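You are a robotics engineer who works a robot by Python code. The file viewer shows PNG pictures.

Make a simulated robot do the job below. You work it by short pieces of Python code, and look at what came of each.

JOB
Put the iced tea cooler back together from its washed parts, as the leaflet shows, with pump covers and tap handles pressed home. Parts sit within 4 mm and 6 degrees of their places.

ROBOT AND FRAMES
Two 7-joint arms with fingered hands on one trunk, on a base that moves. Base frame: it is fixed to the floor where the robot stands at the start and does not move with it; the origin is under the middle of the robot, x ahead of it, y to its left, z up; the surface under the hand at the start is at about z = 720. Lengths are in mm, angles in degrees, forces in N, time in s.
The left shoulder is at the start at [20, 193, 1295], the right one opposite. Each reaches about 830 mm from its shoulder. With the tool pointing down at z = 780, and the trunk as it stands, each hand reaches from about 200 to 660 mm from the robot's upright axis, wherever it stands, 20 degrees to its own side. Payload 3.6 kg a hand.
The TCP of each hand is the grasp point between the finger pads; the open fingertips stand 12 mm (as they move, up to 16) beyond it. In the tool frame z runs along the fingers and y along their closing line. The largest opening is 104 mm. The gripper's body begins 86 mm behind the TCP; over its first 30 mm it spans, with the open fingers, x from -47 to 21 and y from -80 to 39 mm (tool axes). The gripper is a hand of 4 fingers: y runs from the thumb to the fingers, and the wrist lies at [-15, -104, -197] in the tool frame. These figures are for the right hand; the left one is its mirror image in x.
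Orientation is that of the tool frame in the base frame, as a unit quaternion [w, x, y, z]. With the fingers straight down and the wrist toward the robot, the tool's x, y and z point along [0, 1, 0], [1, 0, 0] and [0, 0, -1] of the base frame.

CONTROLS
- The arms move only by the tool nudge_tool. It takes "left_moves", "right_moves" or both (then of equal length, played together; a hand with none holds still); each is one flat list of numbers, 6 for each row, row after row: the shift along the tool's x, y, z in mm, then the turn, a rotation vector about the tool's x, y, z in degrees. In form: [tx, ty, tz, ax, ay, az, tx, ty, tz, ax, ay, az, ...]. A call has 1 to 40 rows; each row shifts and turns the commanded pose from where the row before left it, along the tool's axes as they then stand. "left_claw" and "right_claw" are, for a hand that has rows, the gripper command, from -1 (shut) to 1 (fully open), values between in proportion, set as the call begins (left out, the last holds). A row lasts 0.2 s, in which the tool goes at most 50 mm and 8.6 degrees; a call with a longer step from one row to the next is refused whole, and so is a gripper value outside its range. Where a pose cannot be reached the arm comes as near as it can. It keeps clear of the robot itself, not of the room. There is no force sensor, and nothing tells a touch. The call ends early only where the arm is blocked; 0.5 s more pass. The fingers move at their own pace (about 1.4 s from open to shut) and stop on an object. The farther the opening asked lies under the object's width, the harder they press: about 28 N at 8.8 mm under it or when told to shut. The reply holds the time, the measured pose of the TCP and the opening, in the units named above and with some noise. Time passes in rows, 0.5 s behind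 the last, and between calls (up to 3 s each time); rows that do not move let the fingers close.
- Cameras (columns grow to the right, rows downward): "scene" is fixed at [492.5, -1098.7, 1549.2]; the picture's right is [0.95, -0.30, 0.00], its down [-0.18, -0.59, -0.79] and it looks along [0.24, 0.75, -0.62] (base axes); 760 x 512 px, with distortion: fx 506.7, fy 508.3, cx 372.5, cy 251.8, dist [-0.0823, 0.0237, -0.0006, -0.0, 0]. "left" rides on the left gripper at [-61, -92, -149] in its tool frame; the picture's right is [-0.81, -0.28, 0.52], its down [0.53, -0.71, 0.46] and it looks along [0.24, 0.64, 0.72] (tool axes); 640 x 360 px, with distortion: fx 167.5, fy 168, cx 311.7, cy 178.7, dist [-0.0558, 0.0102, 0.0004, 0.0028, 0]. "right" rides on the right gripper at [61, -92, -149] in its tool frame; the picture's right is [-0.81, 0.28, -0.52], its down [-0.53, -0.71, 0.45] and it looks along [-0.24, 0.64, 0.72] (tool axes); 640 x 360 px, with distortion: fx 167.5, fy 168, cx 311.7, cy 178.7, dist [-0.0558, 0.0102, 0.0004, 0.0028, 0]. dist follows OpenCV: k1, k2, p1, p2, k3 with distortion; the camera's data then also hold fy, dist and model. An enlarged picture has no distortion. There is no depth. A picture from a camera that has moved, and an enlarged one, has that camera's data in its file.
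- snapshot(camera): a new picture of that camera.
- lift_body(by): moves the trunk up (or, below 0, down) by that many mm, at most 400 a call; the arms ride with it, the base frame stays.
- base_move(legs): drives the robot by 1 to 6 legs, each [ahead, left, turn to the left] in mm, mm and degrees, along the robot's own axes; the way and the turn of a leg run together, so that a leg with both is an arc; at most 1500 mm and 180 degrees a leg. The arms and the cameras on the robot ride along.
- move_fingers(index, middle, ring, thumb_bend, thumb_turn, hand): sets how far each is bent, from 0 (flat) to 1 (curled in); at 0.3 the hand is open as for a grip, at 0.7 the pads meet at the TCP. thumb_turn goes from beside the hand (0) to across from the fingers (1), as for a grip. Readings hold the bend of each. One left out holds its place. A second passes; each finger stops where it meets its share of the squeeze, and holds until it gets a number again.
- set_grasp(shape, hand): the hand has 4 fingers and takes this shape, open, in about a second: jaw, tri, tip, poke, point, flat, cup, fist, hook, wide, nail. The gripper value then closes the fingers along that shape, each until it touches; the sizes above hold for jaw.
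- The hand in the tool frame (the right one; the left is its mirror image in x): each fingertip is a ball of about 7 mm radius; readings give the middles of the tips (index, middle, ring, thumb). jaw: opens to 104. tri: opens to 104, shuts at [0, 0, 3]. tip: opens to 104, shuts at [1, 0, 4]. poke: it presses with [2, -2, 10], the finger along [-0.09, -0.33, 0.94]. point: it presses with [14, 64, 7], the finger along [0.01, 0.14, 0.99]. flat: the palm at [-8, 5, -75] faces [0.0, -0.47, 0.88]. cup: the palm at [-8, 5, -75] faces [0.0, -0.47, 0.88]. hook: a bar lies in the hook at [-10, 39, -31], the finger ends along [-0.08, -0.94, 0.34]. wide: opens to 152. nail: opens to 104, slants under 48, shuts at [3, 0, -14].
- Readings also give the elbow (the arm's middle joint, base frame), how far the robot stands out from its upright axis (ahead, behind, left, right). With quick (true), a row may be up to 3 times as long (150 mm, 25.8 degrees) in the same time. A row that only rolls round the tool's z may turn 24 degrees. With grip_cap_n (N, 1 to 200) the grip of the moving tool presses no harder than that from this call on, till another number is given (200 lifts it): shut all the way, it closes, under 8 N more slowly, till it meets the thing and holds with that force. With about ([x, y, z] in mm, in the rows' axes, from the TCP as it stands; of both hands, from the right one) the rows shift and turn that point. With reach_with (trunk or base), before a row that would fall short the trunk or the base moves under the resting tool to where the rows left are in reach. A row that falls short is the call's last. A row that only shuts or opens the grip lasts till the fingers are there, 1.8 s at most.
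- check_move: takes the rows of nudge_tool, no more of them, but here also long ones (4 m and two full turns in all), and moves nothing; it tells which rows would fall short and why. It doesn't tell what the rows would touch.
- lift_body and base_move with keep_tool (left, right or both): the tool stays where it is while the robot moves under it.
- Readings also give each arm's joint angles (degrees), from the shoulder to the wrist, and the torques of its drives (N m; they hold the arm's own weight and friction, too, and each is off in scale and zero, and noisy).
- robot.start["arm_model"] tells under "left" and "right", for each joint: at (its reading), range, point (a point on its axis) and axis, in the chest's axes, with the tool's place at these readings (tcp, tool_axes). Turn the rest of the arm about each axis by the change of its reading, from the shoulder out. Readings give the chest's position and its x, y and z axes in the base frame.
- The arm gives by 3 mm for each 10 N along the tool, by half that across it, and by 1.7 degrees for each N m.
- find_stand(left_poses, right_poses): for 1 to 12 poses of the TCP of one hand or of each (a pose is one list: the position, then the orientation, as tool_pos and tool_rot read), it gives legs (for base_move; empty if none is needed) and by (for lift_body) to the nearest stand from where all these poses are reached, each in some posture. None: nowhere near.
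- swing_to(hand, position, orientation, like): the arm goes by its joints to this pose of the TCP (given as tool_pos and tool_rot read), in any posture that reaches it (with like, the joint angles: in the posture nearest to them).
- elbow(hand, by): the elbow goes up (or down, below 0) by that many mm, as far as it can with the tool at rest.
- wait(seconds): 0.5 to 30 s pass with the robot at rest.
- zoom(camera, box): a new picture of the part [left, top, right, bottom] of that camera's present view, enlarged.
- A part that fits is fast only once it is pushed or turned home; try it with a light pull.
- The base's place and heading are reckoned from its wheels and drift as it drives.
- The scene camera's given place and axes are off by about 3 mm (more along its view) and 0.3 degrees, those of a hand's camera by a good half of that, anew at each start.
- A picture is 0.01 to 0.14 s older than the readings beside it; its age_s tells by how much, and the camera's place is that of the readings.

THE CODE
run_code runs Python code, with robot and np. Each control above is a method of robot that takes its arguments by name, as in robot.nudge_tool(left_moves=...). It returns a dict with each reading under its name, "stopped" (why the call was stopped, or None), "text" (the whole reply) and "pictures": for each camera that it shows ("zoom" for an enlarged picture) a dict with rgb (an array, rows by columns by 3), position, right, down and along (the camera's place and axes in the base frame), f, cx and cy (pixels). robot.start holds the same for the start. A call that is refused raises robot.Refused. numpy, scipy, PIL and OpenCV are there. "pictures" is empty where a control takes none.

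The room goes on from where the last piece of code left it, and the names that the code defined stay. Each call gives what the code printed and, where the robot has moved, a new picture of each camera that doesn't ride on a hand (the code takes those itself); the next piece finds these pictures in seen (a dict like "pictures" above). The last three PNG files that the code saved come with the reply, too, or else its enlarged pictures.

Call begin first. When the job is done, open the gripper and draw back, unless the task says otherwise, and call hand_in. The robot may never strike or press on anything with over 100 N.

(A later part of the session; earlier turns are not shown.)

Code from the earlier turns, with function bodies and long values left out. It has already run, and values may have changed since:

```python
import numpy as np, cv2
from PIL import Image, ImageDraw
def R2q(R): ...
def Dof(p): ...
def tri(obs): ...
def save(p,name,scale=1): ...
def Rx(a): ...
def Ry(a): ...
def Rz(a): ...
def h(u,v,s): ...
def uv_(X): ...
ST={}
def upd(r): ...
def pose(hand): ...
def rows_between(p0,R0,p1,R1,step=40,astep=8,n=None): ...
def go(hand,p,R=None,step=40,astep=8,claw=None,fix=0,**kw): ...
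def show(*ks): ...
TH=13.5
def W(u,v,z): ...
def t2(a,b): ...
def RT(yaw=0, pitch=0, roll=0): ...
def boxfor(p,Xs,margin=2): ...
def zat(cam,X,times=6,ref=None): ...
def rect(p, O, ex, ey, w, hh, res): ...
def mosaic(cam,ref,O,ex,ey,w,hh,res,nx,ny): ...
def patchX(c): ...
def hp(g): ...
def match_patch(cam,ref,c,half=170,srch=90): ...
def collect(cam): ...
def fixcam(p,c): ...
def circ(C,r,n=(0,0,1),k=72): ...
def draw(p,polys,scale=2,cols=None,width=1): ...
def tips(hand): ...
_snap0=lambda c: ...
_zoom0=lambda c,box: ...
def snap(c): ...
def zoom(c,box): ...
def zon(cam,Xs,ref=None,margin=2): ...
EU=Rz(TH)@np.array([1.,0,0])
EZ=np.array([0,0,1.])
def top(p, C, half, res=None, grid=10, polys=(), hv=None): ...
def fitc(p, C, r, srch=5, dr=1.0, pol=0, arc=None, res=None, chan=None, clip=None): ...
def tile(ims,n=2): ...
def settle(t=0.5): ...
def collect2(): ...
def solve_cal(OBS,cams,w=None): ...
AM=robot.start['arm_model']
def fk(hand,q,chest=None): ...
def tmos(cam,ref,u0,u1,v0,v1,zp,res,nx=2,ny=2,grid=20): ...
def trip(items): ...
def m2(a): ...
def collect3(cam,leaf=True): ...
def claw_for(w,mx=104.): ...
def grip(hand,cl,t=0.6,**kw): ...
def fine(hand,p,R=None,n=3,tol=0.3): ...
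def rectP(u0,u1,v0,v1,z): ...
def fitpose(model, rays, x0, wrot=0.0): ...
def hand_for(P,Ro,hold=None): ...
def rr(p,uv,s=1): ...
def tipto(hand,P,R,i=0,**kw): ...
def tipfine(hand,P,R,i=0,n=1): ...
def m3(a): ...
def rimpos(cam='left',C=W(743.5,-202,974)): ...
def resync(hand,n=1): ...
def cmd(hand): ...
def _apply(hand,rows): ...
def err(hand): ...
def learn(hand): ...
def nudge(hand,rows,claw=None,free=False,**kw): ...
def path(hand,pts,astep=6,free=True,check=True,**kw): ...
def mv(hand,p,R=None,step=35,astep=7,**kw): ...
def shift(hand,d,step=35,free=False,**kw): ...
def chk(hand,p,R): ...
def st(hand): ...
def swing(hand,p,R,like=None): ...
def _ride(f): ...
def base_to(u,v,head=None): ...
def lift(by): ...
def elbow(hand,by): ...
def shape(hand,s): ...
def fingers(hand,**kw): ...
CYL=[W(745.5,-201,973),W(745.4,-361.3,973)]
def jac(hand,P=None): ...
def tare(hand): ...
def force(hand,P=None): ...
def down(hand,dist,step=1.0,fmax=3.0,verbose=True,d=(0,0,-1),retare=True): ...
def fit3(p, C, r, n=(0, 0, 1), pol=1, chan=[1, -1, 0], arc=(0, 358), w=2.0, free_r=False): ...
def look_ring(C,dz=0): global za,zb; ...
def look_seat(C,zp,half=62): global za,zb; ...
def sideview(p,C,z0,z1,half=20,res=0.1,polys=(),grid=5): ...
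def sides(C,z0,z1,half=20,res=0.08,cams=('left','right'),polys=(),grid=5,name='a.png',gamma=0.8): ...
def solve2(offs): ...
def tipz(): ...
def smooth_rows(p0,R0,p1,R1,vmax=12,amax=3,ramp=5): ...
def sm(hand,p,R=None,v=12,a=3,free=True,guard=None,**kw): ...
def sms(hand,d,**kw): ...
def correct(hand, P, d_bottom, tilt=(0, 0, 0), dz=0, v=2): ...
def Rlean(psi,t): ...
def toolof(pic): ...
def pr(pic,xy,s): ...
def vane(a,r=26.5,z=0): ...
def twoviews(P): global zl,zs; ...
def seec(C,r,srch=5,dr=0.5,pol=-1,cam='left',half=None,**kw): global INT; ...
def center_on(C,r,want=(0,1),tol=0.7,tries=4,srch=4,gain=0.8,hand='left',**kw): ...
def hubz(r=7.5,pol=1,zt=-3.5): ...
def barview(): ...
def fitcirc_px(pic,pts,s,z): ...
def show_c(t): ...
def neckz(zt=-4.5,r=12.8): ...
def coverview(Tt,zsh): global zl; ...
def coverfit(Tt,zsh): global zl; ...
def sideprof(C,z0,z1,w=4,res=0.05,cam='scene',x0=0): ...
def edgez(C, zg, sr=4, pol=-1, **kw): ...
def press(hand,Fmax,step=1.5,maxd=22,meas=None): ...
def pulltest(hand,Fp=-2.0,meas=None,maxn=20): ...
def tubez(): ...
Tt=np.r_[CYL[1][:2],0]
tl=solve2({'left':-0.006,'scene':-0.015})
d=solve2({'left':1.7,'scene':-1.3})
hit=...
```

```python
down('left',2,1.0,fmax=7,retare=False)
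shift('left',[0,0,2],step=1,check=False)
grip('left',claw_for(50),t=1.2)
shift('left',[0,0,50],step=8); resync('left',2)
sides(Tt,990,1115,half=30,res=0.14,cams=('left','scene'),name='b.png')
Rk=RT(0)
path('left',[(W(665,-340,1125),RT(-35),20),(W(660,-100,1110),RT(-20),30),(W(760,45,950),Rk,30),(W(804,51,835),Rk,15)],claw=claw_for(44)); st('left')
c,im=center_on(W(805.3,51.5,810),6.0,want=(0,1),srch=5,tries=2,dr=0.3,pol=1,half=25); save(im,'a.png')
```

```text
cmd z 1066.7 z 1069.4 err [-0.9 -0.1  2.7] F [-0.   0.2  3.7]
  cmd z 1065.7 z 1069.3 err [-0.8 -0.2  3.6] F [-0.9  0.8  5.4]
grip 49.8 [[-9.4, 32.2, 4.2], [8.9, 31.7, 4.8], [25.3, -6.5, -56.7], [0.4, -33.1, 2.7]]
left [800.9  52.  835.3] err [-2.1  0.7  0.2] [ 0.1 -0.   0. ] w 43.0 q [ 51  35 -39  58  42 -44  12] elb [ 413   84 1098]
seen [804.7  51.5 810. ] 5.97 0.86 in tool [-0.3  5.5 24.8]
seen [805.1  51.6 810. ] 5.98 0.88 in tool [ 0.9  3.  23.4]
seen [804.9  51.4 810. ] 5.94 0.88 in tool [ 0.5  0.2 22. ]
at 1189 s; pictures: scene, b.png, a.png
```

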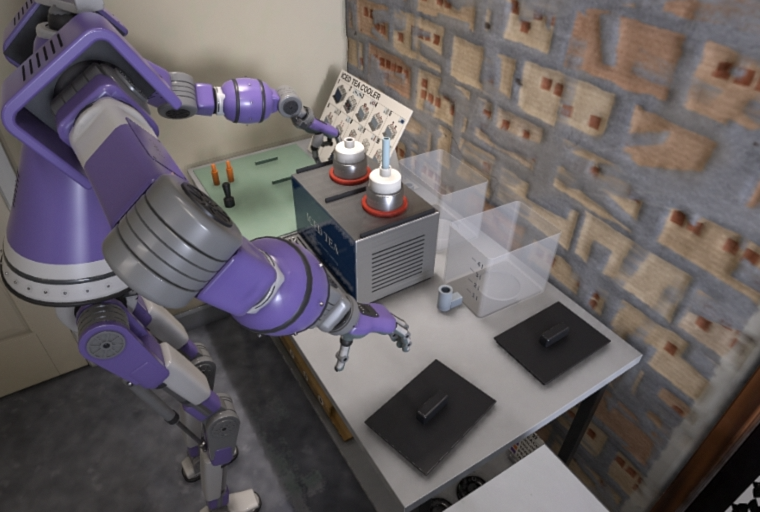

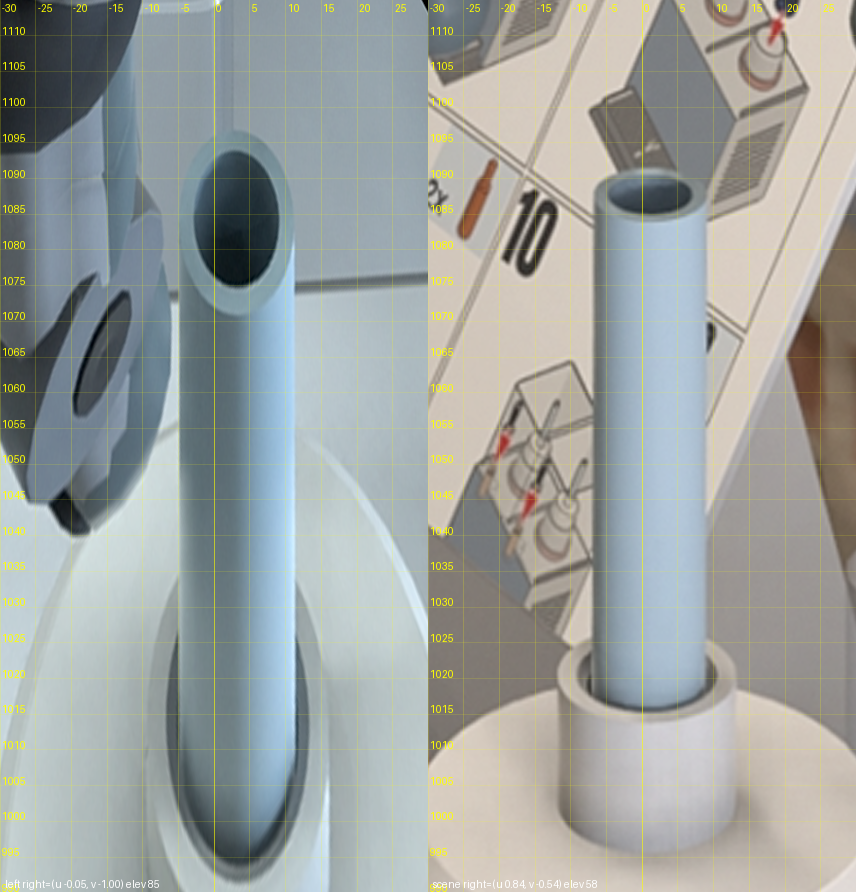

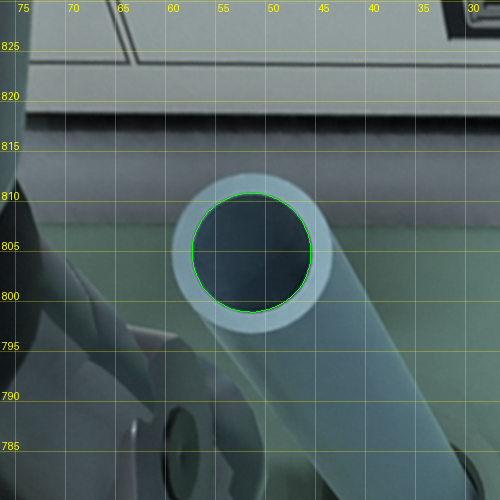

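```python
shift('left',[0,0,810-cmd('left')[0][2]],step=5)
c,im=center_on(c,6.0,want=(0,1),srch=4,tries=1,dr=0.3,pol=1,half=25)
shift('left',[0,0,795-cmd('left')[0][2]],step=4)
c,im=center_on(c,6.0,want=(0,1),srch=3,tries=2,dr=0.3,pol=1,half=25); st('left'); tare('left')
grip('left',-1,t=1.8,grip_cap_n=9); print(uv_(force('left')))
im0=tubez()
shift('left',[0,0,8],step=2,check=False); print(ST['left_gripper_width'],ST['left_fingertips'],uv_(force('left')))
settle(3)
sms('left',[0,0,30],v=4); print(ST['left_gripper_width'],ST['left_fingertips'])
settle(3); im1=tubez(); print(ST['left_gripper_width'],ST['left_fingertips']); save(tile([im0,im1],2),'a.png',1.3)
```

```text
seen [805.9  51.7 810. ] 5.97 0.75 in tool [-1.1  0.6 -2.6]
seen [806.   51.8 810. ] 6.04 0.73 in tool [ 1.2  1.6 -1.6]
seen [805.3  50.6 810. ] 5.96 0.58 in tool [ -0.1  -0.6 -16.6]
seen [806.   51.3 810. ] 6.01 0.55 in tool [  0.7   1.9 -15.8]
seen [806.4  50.9 810. ] 5.97 0.61 in tool [ -0.5  -0.3 -16.5]
left [806.7  51.3 794.1] err [-0.5 -0.1 -0.9] [ 0.1 -0.   0. ] w 43.0 q [ 53  29 -40  44  44 -36   4] elb [ 432   58 1094]
grip 4.0 [[-9.9, 5.6, 5.1], [7.9, 7.8, 4.6], [25.6, -5.3, -65.6], [1.3, -14.9, 2.8]]
[ 1. -0. -1.]
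3.5 [[-10.5, 7.2, 4.6], [7.9, 7.8, 4.6], [25.6, -5.3, -65.6], [1.3, -14.9, 2.8]] [ 0.6  0.2 -0.3]
3.9 [[-10.5, 7.2, 4.6], [7.9, 7.8, 4.6], [25.6, -5.3, -65.6], [0.3, -15.0, 3.5]]
4.1 [[-10.5, 7.2, 4.6], [8.9, 6.9, 3.7], [25.6, -5.3, -65.6], [0.3, -15.0, 3.5]]
at 1207 s; pictures: scene, a.png
```

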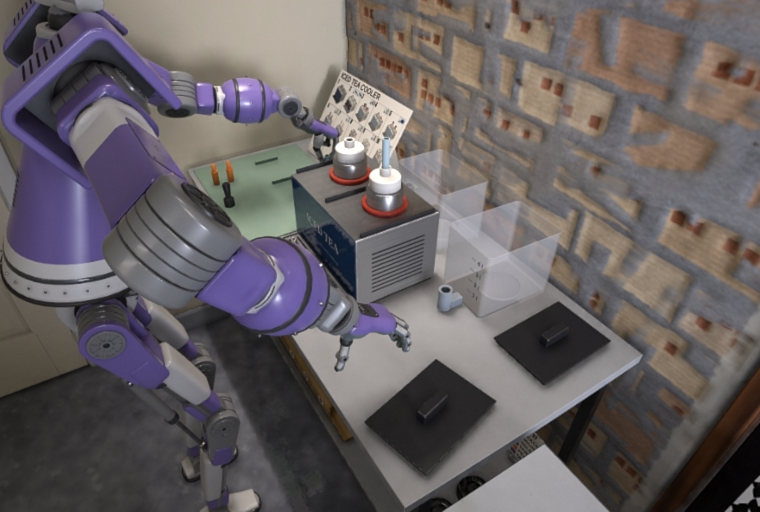

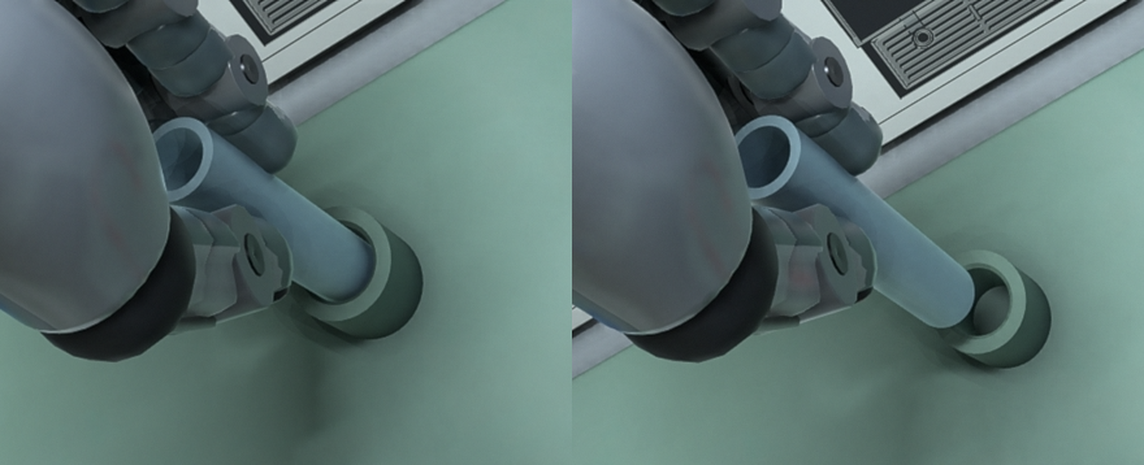

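```python
sm('left',W(745,20,1000),RT(-10),v=14,guard=1); Rk=RT(-35); sm('left',W(730,-90,1105),RT(-25),v=14,guard=1)
Tt=np.r_[CYL[0][:2],0]; pt=Tt+W(0,-2,0); pt[2]=1102
sm('left',pt,Rk,v=10,guard=1); pt[2]=1096; sm('left',pt,Rk,v=3,guard=1); st('left'); print(ST['left_fingertips'])
sides(Tt,995,1120,half=30,res=0.12,cams=('left','scene'))
```

```text
left [ 744.7 -203.3 1096.8] err [-0.7 -0.2  0.7] [-0.1  0.2  0.1] w 5.0 q [ 72  29 -46  98  55 -83  14] elb [ 485   54 1166]
[[-8.8, 6.8, 5.4], [8.5, 6.9, 2.2], [25.6, -5.3, -65.6], [1.4, -15.5, 2.9]]
at 1220 s; pictures: scene, a.png
```

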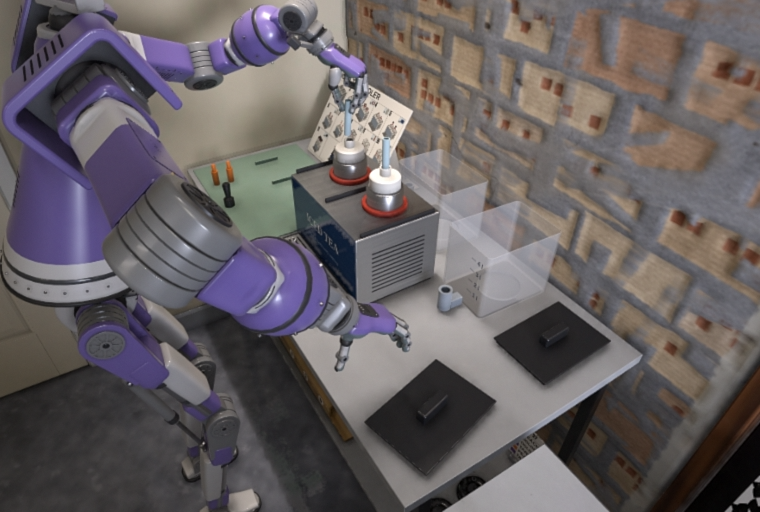

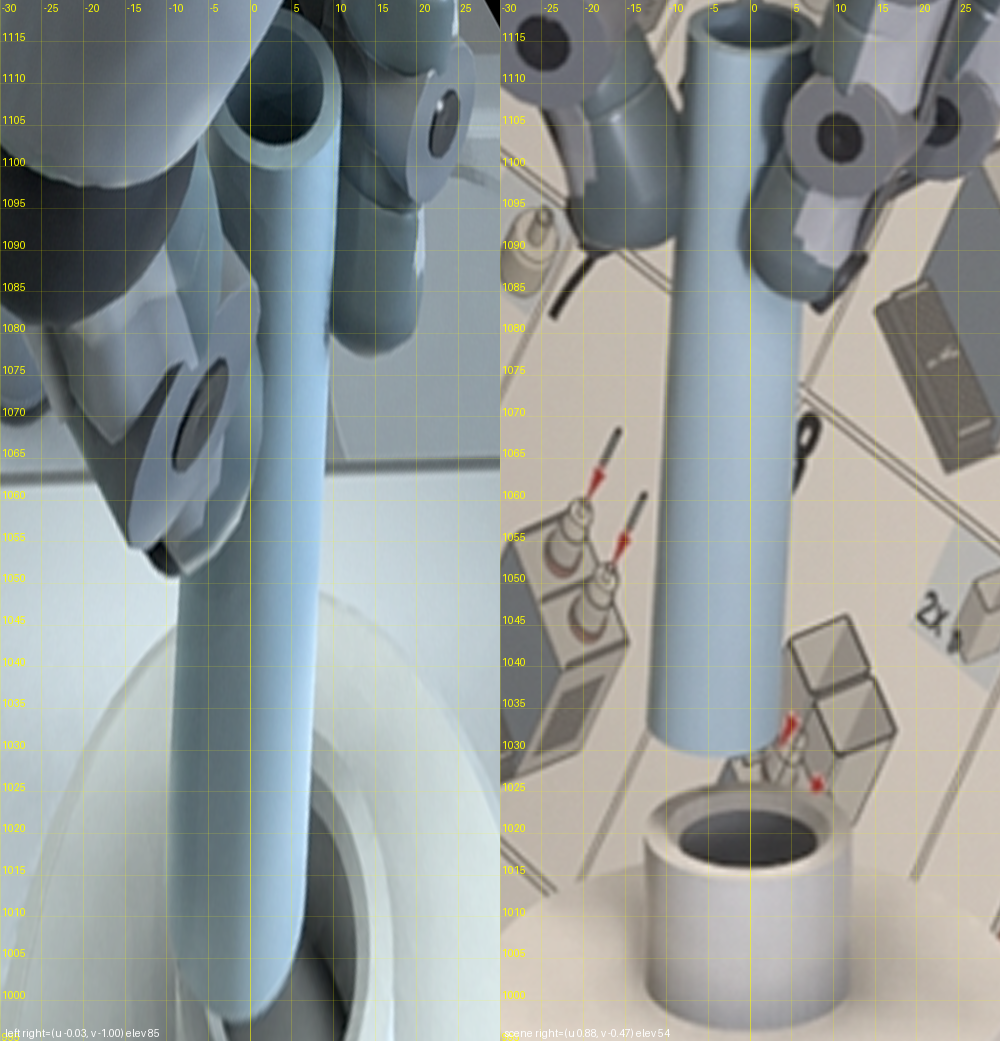

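```python
d=solve2({'left':-5.8,'scene':-4.3}); tl=solve2({'left':0.044,'scene':0.05}); print(uv_(d),uv_(tl*100))
correct('left',np.r_[(Tt+d+W(0,-4,0))[:2],1031],d,tilt=tl,dz=-6,v=1.5); settle(0.5); st('left')
sides(Tt,990,1115,half=30,res=0.12,cams=('left','scene'))
```

```text
[-1.8  5.8  0. ] [ 3.3 -4.5  0. ]
left [ 743.4 -205.4 1091. ] err [-1.6  0.5  0.8] [ 0.1 -0.2  0. ] w 5.0 q [ 69  30 -45 100  54 -80  15] elb [ 475   59 1153]
at 1222 s; pictures: scene, a.png
```

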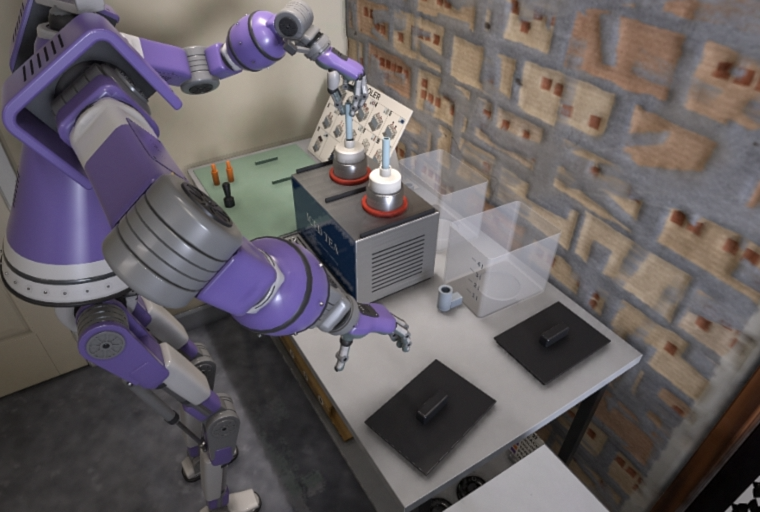

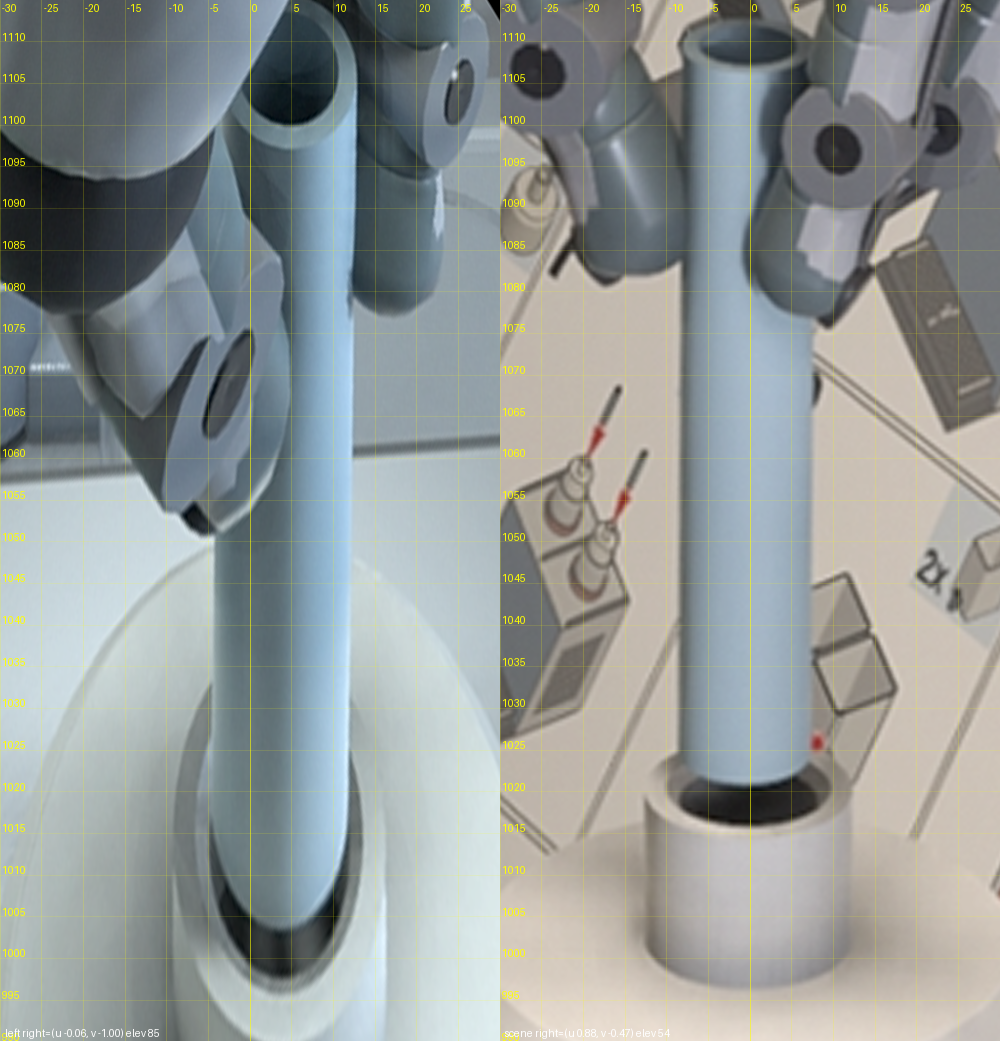

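```python
hit=down('left',28,1.5,fmax=3.5); print(hit)
sides(Tt,990,1115,half=30,res=0.12,cams=('left','scene'))
```

```text
cmd z 1088.7 z 1089.8 err [-1.3  0.3  1.1] F [-0.2  0.2 -0.3]
  cmd z 1087.2 z 1088.3 err [-0.6  1.5  1.1] F [-0.8  0.4  0.5]
  cmd z 1085.7 z 1087.1 err [-0.7  0.2  1.4] F [-0.8  0.4  0.5]
  cmd z 1084.2 z 1086.7 err [0.2 0.5 2.5] F [-0.8  0.3  0.4]
  cmd z 1082.7 z 1085.2 err [ 0.4 -0.4  2.5] F [-0.3  0.2  0. ]
  cmd z 1081.2 z 1080.9 err [-1.5  0.7 -0.3] F [-0.7  0.3  0.3]
  cmd z 1079.7 z 1081.9 err [-1.7  1.1  2.2] F [-0.8  0.5  0.6]
  cmd z 1078.2 z 1079.5 err [-1.1  0.6  1.3] F [-0.6  0.3  0.3]
  cmd z 1076.7 z 1077.7 err [-1.8  1.7  1. ] F [-0.2  0.1 -0.1]
  cmd z 1075.2 z 1075.8 err [ 0.6 -0.1  0.6] F [-0.3  0.2  0.1]
  cmd z 1073.7 z 1075.4 err [0.1 0.4 1.7] F [-0.7  0.3  0.2]
  cmd z 1072.2 z 1074.2 err [-0.4 -0.7  2. ] F [-0.7  0.4  0.2]
  cmd z 1070.7 z 1074.2 err [-0.4 -0.7  3.5] F [ 0.1  0.  -0.3]
  cmd z 1069.2 z 1071.9 err [ 0.4 -0.3  2.7] F [-0.8  0.5  0.3]
  cmd z 1067.7 z 1068.5 err [0.2 0.2 0.8] F [-0.3  0.3 -0.1]
  cmd z 1066.2 z 1068.0 err [0.3 0.1 1.8] F [-0.4  0.1  1.2]
  cmd z 1064.7 z 1068.0 err [0.1 0.2 3.3] F [-0.3  0.2  2. ]
  cmd z 1063.2 z 1067.1 err [-0.1 -0.9  3.9] F [-0.7  0.7  6.1]
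True
at 1233 s; pictures: scene, a.png
```

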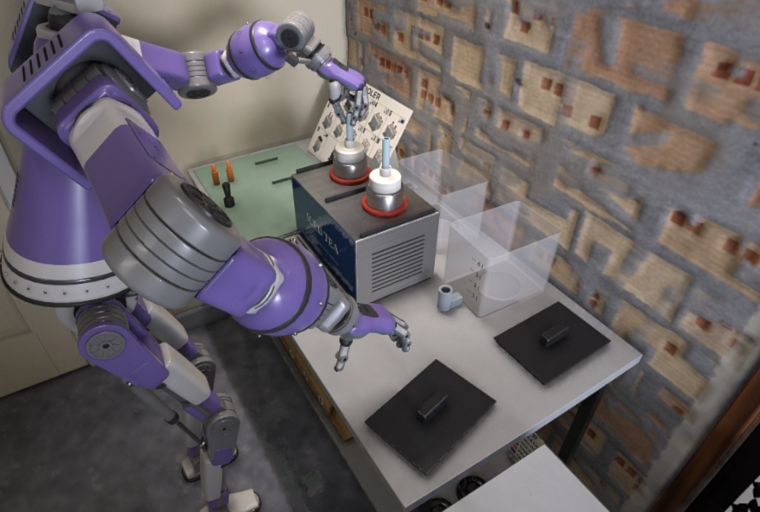

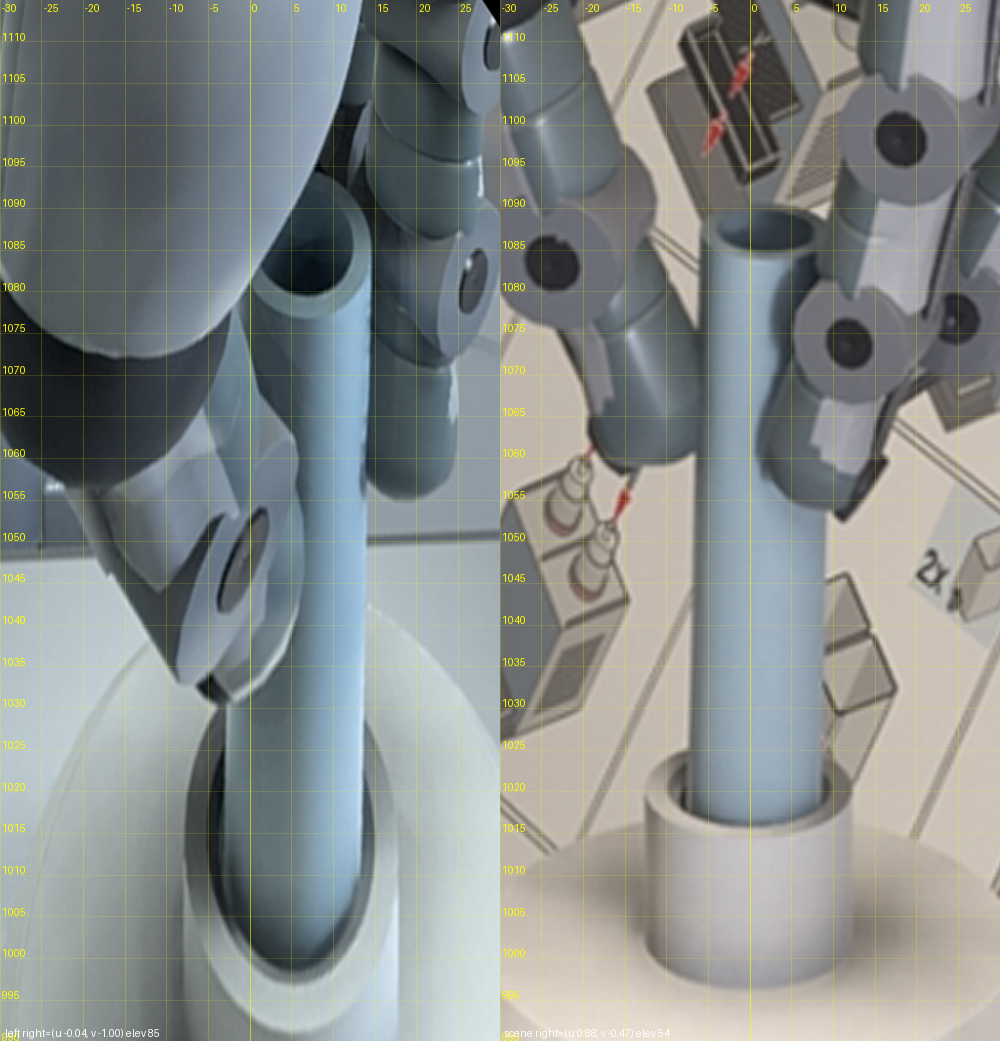

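```python
shift('left',[0,0,3],step=1,check=False)
grip('left',claw_for(50),t=1.2)
shift('left',[0,0,60],step=8); resync('left',2)
sides(Tt,990,1115,half=30,res=0.16,cams=('left','scene'),name='c.png')
path('left',[(W(700,-100,1135),RT(-20),20)])
ref=snap('scene')
zs=zoom('scene',[420,180,580,330]); save(zs,'a.png',1.6)
zs2=zoom('scene',[380,130,500,250]); save(zs2,'b.png',1.6)
```

```text
grip 50.0 [[-9.3, 31.8, 3.8], [8.8, 31.6, 3.8], [25.1, -7.0, -55.8], [0.4, -32.9, 3.5]]
at 1241 s; pictures: scene, c.png, a.png, b.png
```

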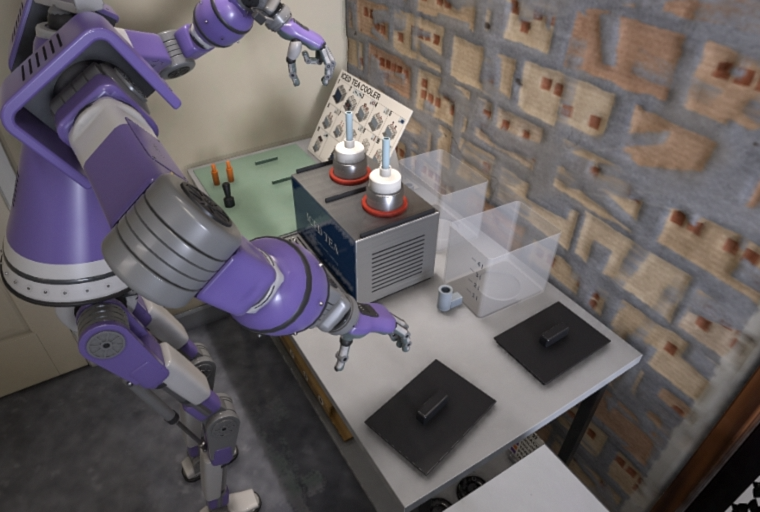

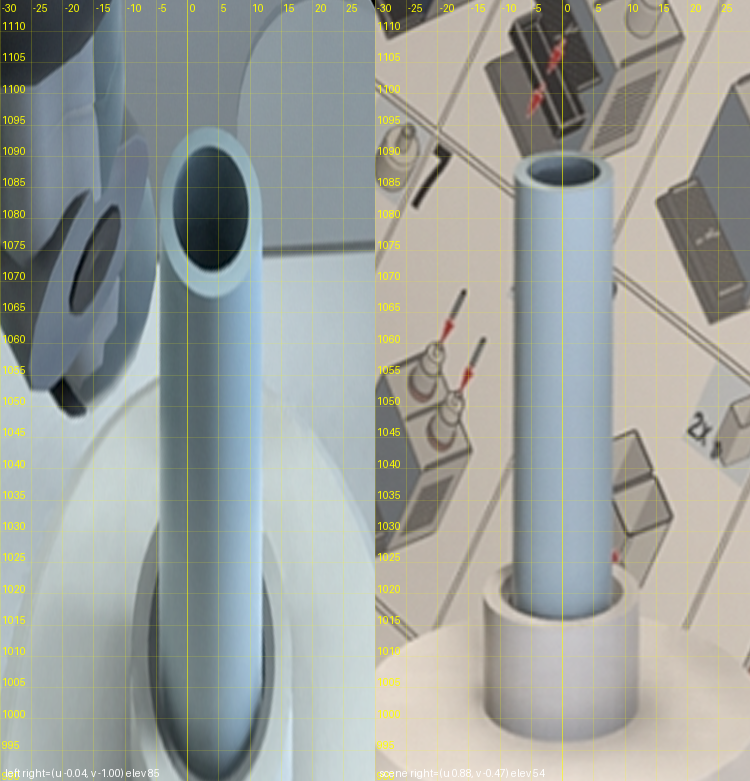

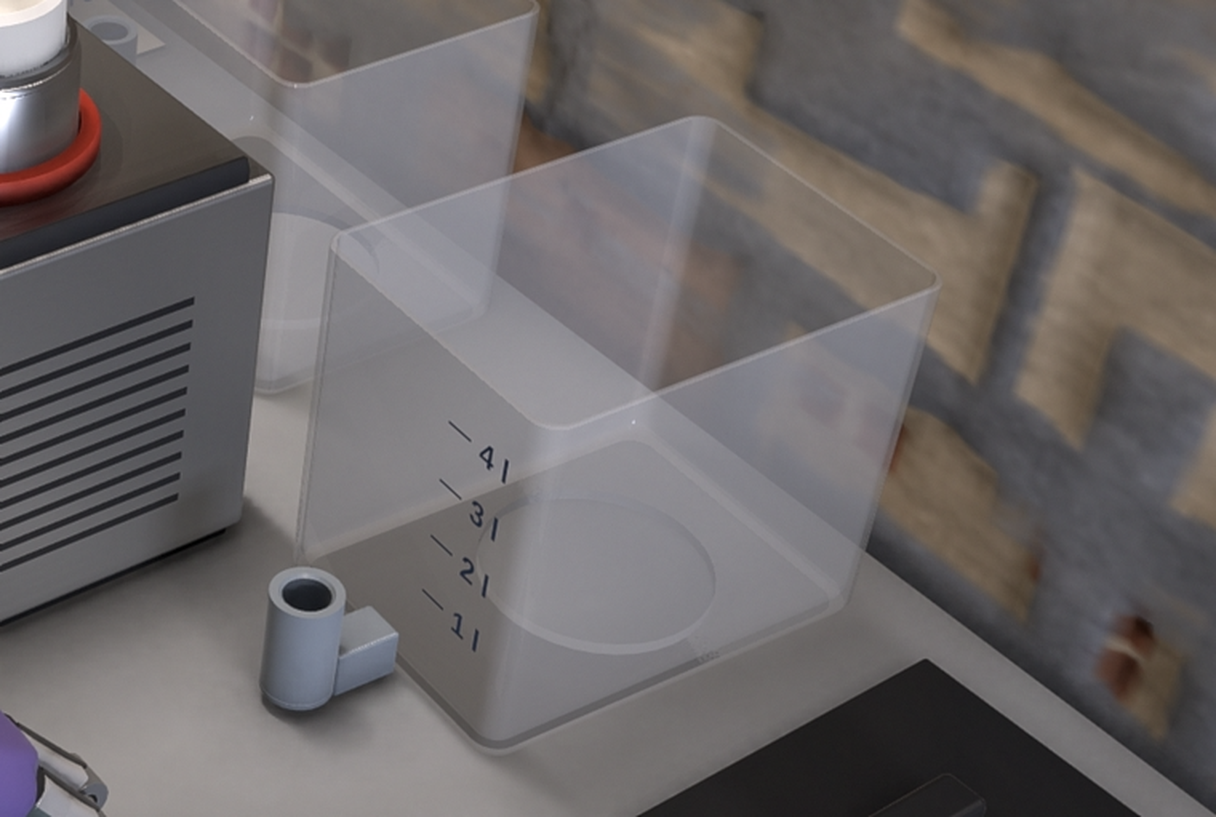

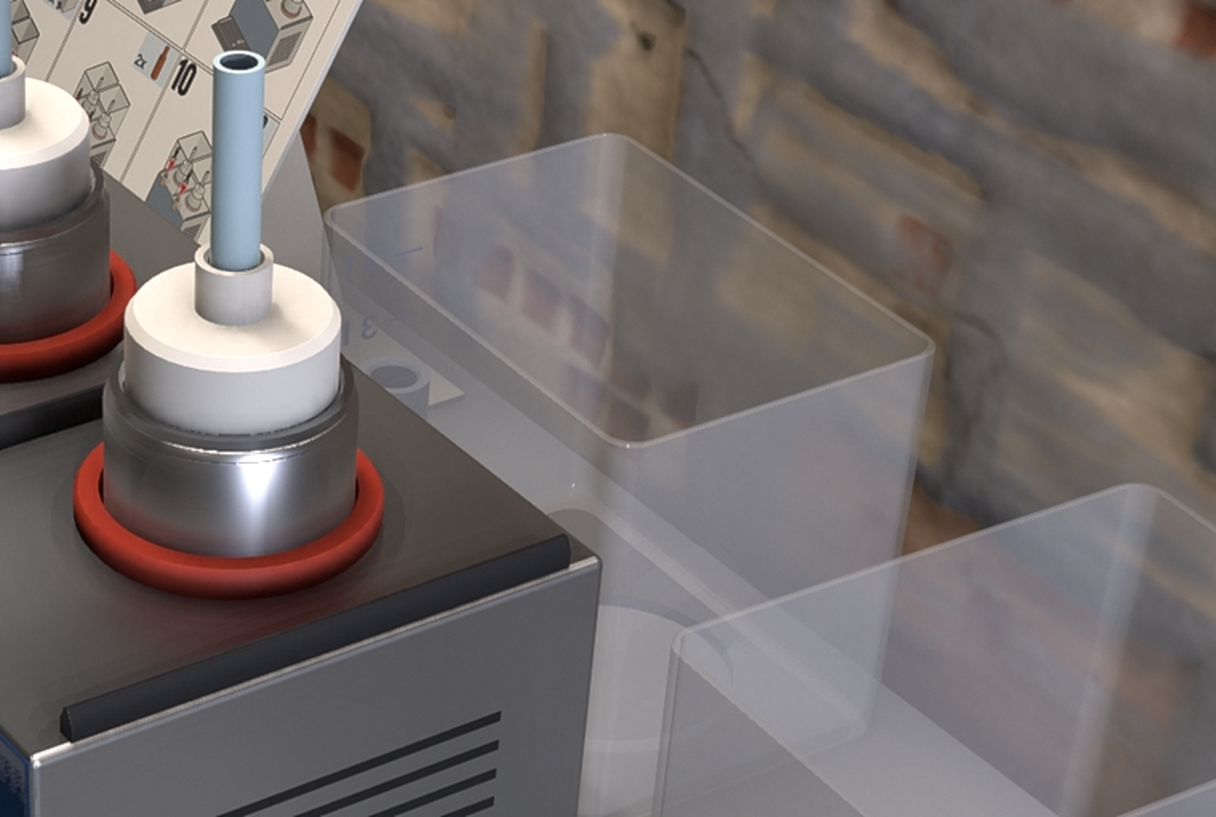

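```python
def enh(im,g=2.5):
    f=im.astype(float); m=cv2.GaussianBlur(f,(0,0),25); return np.clip(128+(f-m)*g+(m-128)*0.5,0,255).astype(np.uint8)
ze=dict(zs); ze['rgb']=enh(zs['rgb'])
save(tile([top(ze,W(925,-560,720),150,0.4,20,hv=110),top(ze,W(925,-560,880),150,0.4,20,hv=110)],2),'a.png',1.3)
```

```text
at 1241 s; pictures: a.png
```

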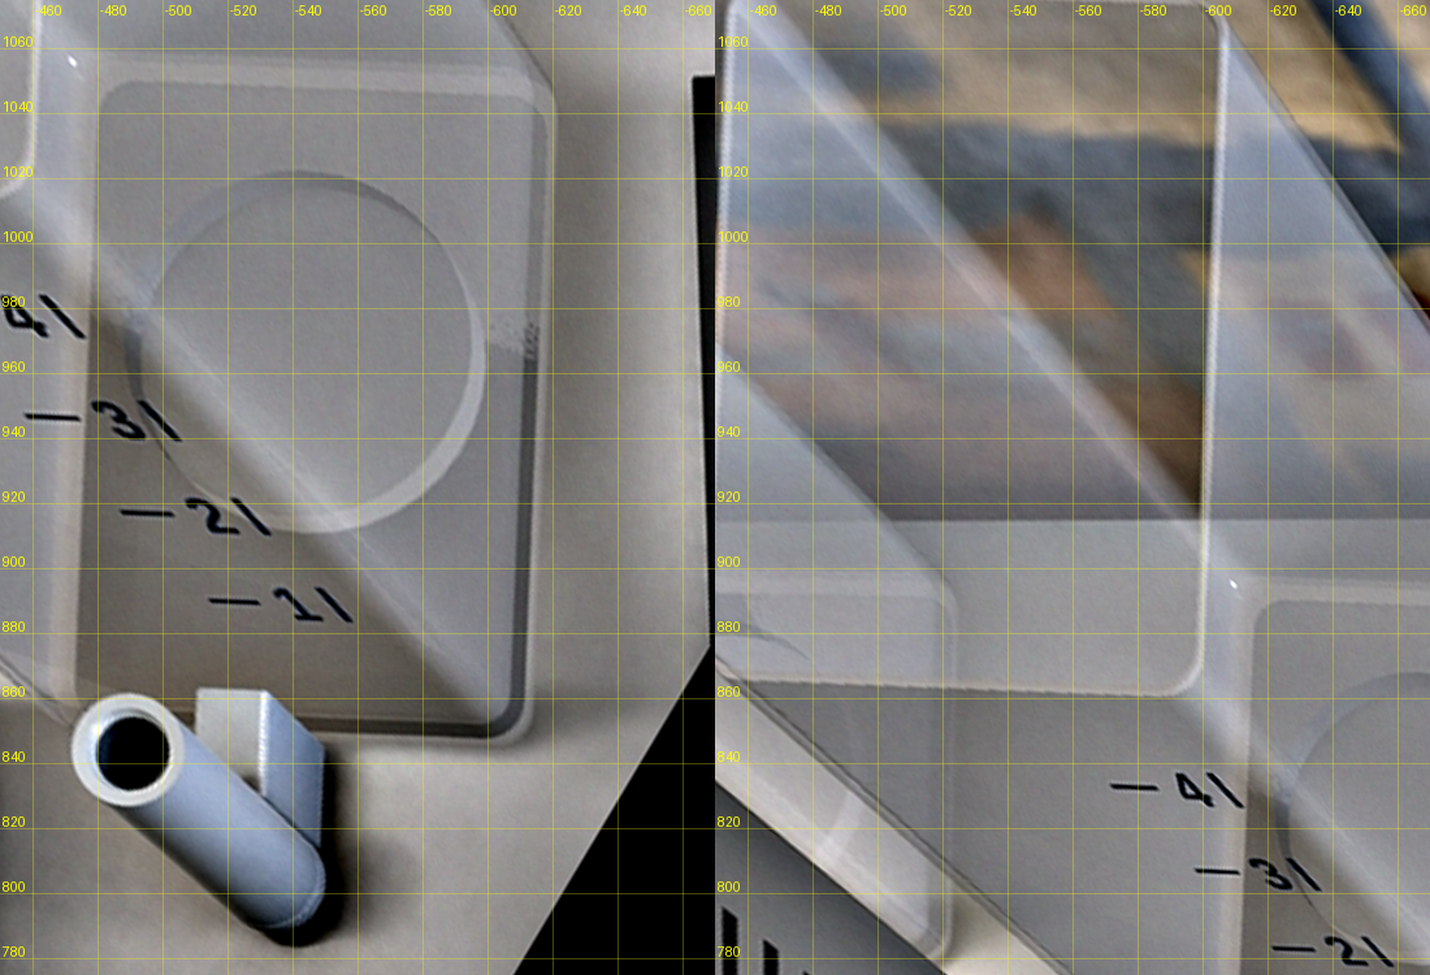

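```python
mv('right',W(560,-620,900),RT(-30),step=20)
shape('right','wide'); ims=[]
def handprof(hand,half=110,res=0.5):
    p,R=pose(hand); zz=zon('scene',np.array([p+R@np.array([x,y,z]) for x in (-40,30) for y in (-110,110) for z in (-130,20)]))
    im=Image.fromarray(rect(zz,p+R@np.array([0,-half,-130]),R[:,1],R[:,2],2*half,150,res)); d=ImageDraw.Draw(im,'RGBA')
    for y in range(-100,101,20): d.line([(y+half)/res,0,(y+half)/res,im.height],fill=(255,255,0,80)); d.text(((y+half)/res+2,2),str(y),fill=(255,255,0,255))
    for z in range(-120,21,20): d.line([0,(z+130)/res,im.width,(z+130)/res],fill=(255,255,0,80)); d.text((2,(z+130)/res-11),str(z),fill=(255,255,0,255))
    return np.array(im)
for cl in [1.0,0.7,0.45,0.2]:
    grip('right',cl,t=0.8); ims.append(handprof('right',res=0.35)); print([ (k,ST[k]) for k in ST if 'right' in k and 'bend' in k])
save(tile(ims,2),'a.png')
```

```text
grip 151.1 [[5.3, 83.6, -13.6], [-10.9, 82.3, -13.0], [-28.2, 83.2, -17.2], [-0.7, -83.2, -14.6]]
[('right_bend', [0.14, 0.16, 0.13, 0.0, 1.0])]
grip 128.5 [[6.1, 70.6, -4.5], [-10.2, 71.9, -4.1], [-26.9, 72.2, -8.6], [-0.8, -71.7, -5.1]]
[('right_bend', [0.23, 0.23, 0.22, 0.0, 1.0])]
grip 110.9 [[6.8, 62.6, 0.9], [-11.0, 61.3, 1.6], [-27.6, 63.0, -1.6], [-0.2, -61.7, -0.4]]
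[('right_bend', [0.29, 0.28, 0.28, 0.38, 0.97])]
grip 90.1 [[6.3, 53.5, 4.3], [-11.0, 52.4, 4.3], [-26.4, 54.2, -0.2], [-0.1, -52.8, 2.7]]
[('right_bend', [0.35, 0.35, 0.35, 0.36, 0.98])]
at 1251 s; pictures: scene, a.png
```

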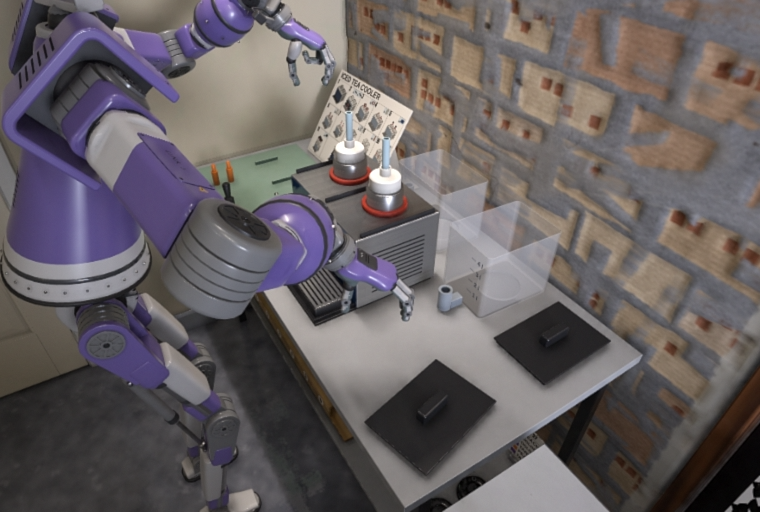

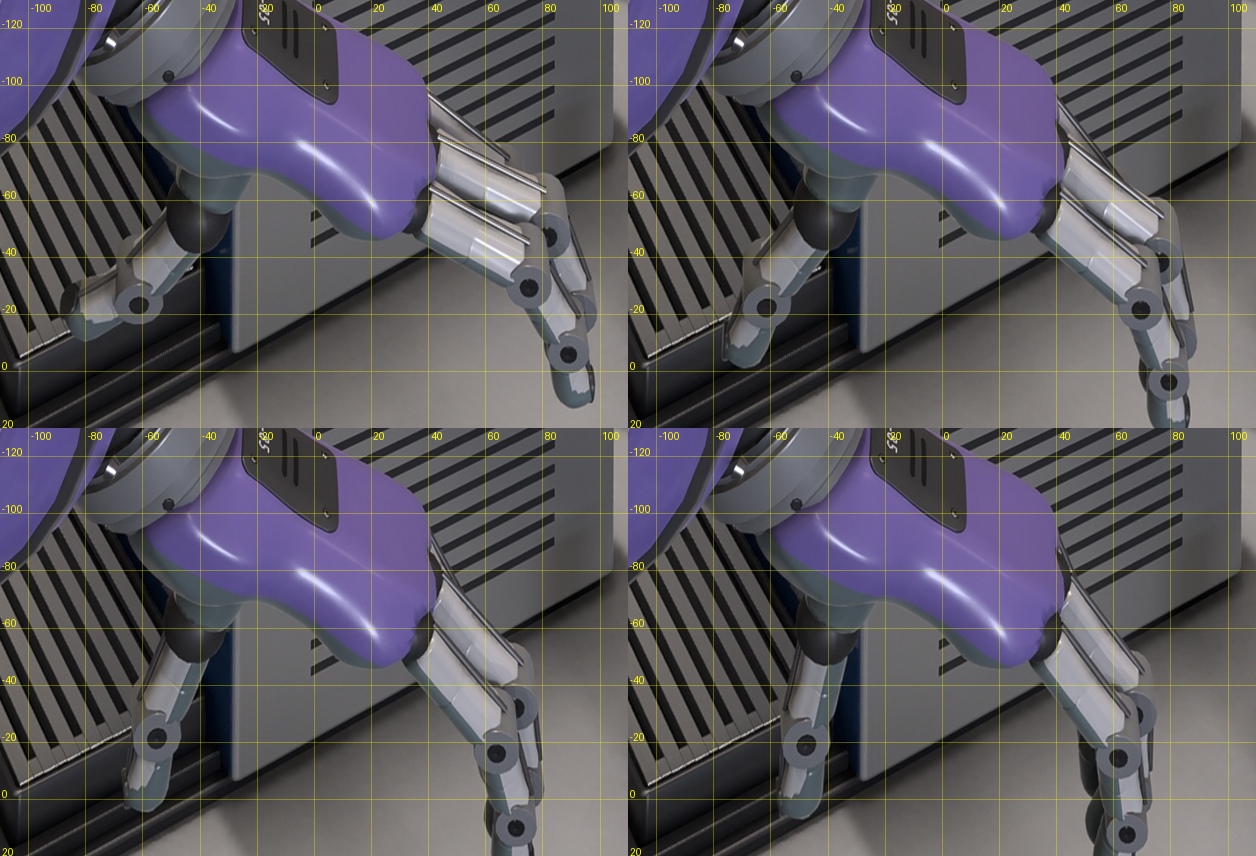

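```python
m=AM['right']; P_=np.array(m['point']); print(np.round(P_), m['range'], m['tcp'])
print([round(np.linalg.norm(P_[i+1]-P_[i])) for i in range(6)])
ze2=dict(zs2); ze2['rgb']=enh(zs2['rgb'])
save(tile([top(ze,W(945,-545,895),130,0.4,20,hv=100),top(ze2,W(975,-255,895),130,0.4,20,hv=140)],2),'a.png',1.2)
def PZ(u,v,z,R): return [float(a) for a in W(u,v,z)]+[float(a) for a in R2q(R)]
def fs(**kw):
    r=robot.find_stand(**kw); t=r['text']; x,y,a=ST['robot x, y, heading']
    out=''
    if r.get('legs') is not None:
        X=np.array([x,y,0.]); 
        for l in r['legs']: X=X+Rz(a)@np.array([l[0],l[1],0]); a+=l[2]
        out=(uv_(X)[:2],round(a-TH,1),r.get('by'))
    print(t[:150].replace('\n',' '),out)
fs(right_poses=[PZ(945,-546,850,RT(87.5))])
fs(right_poses=[PZ(945,-546,850,RT(87.5)),PZ(727,-361,1230,RT(90)),PZ(727,-361,1050,RT(90))])
fs(right_poses=[PZ(727,-361,1230,RT(90)),PZ(727,-361,1050,RT(90))])
fs(right_poses=[PZ(975,-255,850,RT(0))])
fs(right_poses=[PZ(975,-255,850,RT(0)),PZ(975,-255,1100,RT(0))])
fs(right_poses=[PZ(727,-201,1230,RT(90)),PZ(727,-201,1050,RT(90))])
print(ST['chest position'],ST['chest axes'],ST['robot x, y, heading'])
```

```text
[[  20. -125.    0.]
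 [  20. -193.    0.]
 [ 103. -236.    2.]
 [ 308. -315.   20.]
 [ 370. -255.   63.]
 [ 447. -100.  153.]
 [ 489. -100.  117.]] [[-66.0, 170.0], [-23.0, 147.0], [-147.0, 147.0], [2.0, 144.0], [-164.0, 164.0], [-115.0, 115.0], [-172.0, 172.0]] [589.9, -84.7, -18.3]
[68, 94, 220, 97, 196, 55]
legs: [[225.0, -75.0, 0.0]] by: -100.0 (array([ 435.1, -348.5]), -0.1, -100.0)
legs: [[225.0, -75.0, 0.0]] by: -100.0 (array([ 435.1, -348.5]), -0.1, -100.0)
legs: [[75.0, 0.0, 0.0]] by: 0.0 (array([ 285.2, -273.3]), -0.1, 0.0)
legs: [[150.0, 75.0, 0.0]] by: -100.0 (array([ 360.4, -198.4]), -0.1, -100.0)
legs: [[150.0, 75.0, 0.0]] by: -100.0 (array([ 360.4, -198.4]), -0.1, -100.0)
legs: [[75.0, 0.0, 0.0]] by: 0.0 (array([ 285.2, -273.3]), -0.1, 0.0)
[270.7, -214.8, 1296.4] [[0.9495, 0.2301, -0.2131], [-0.2355, 0.9719, 0.0], [0.2071, 0.0502, 0.977]] [268.2, -216.5, 13.4]
at 1251 s; pictures: scene, a.png
```

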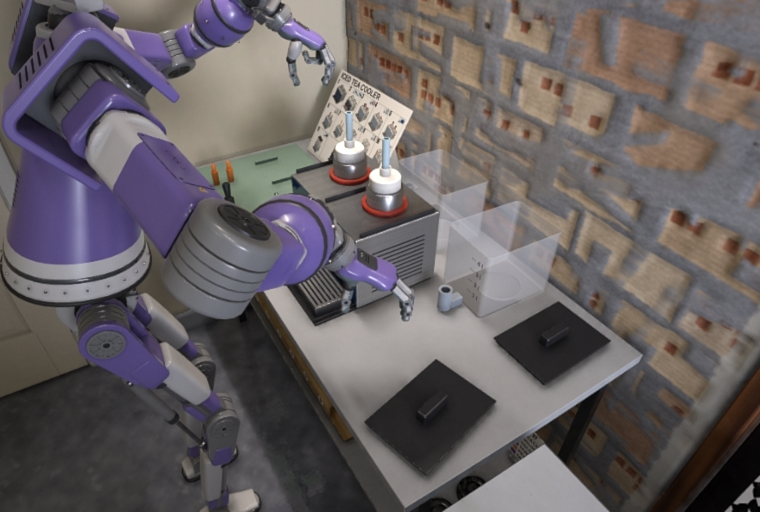

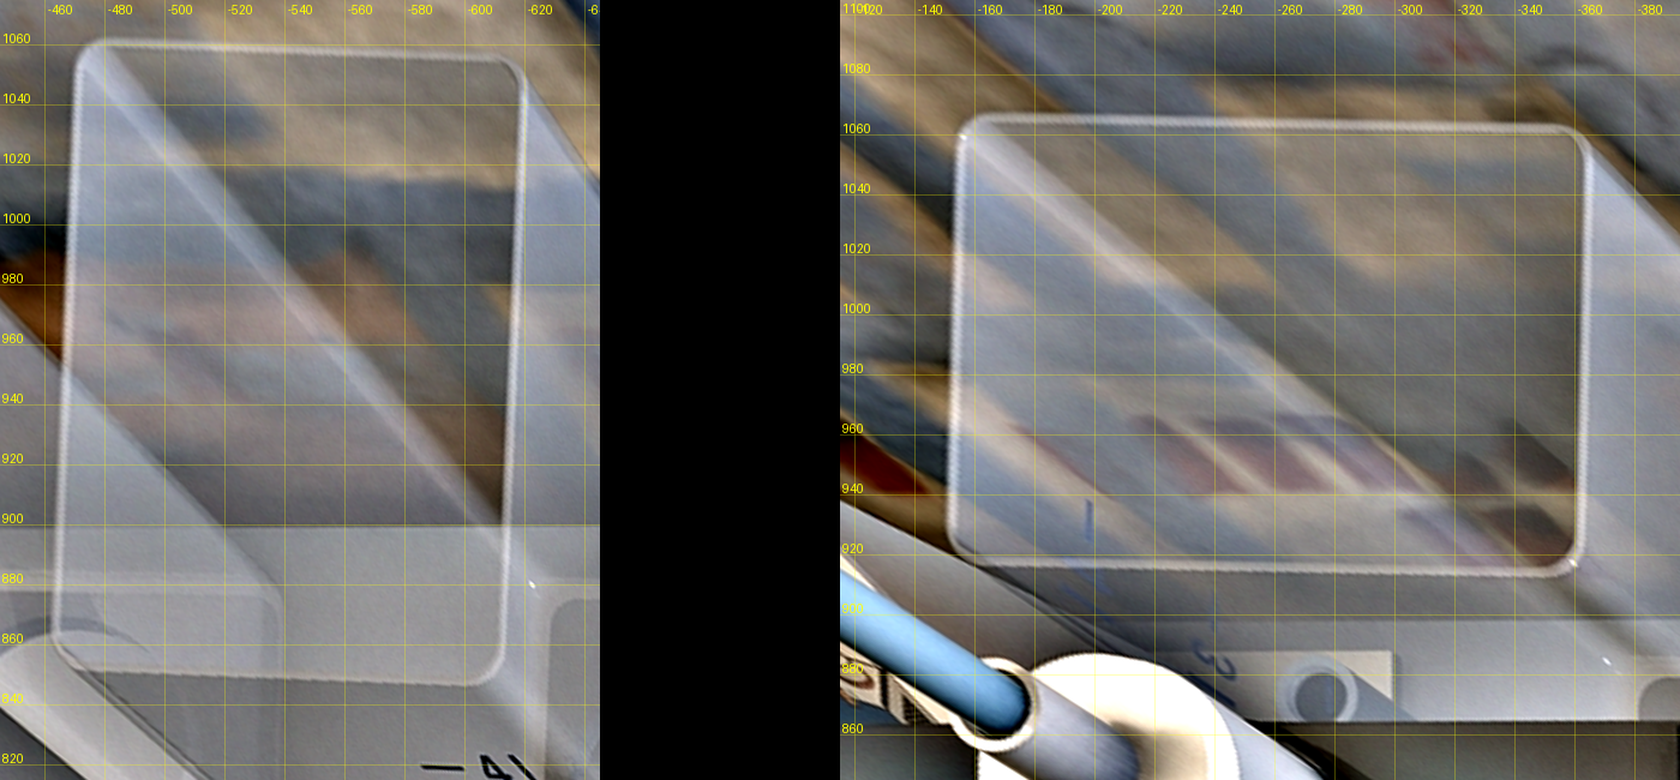

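```python
def uzview(pic,v,u0,u1,z0,z1,res,grid=100):
    im=Image.fromarray(rect(pic,W(u0,v,z1),EU,-EZ,u1-u0,z1-z0,res)); d=ImageDraw.Draw(im,'RGBA')
    for u in np.arange(np.ceil(u0/grid)*grid,u1,grid): d.line([(u-u0)/res,0,(u-u0)/res,im.height],fill=(255,255,0,80)); d.text(((u-u0)/res+2,2),'%g'%u,fill=(255,255,0,255))
    for z in np.arange(np.ceil(z0/grid)*grid,z1,grid): d.line([0,(z1-z)/res,im.width,(z1-z)/res],fill=(255,255,0,80)); d.text((2,(z1-z)/res-11),'%g'%z,fill=(255,255,0,255))
    return np.array(im)
zb=zoom('scene',[0,60,420,512]); zb['rgb']=(255*(zb['rgb']/255.)**0.7).astype(np.uint8)
save(tile([uzview(zb,-273-110,-100,750,-20,1400,1.5),uzview(zb,-273,-100,750,-20,1400,1.5)],2),'a.png')
save(zb,'b.png',1.3)
```

```text
at 1251 s; pictures: a.png, b.png
```

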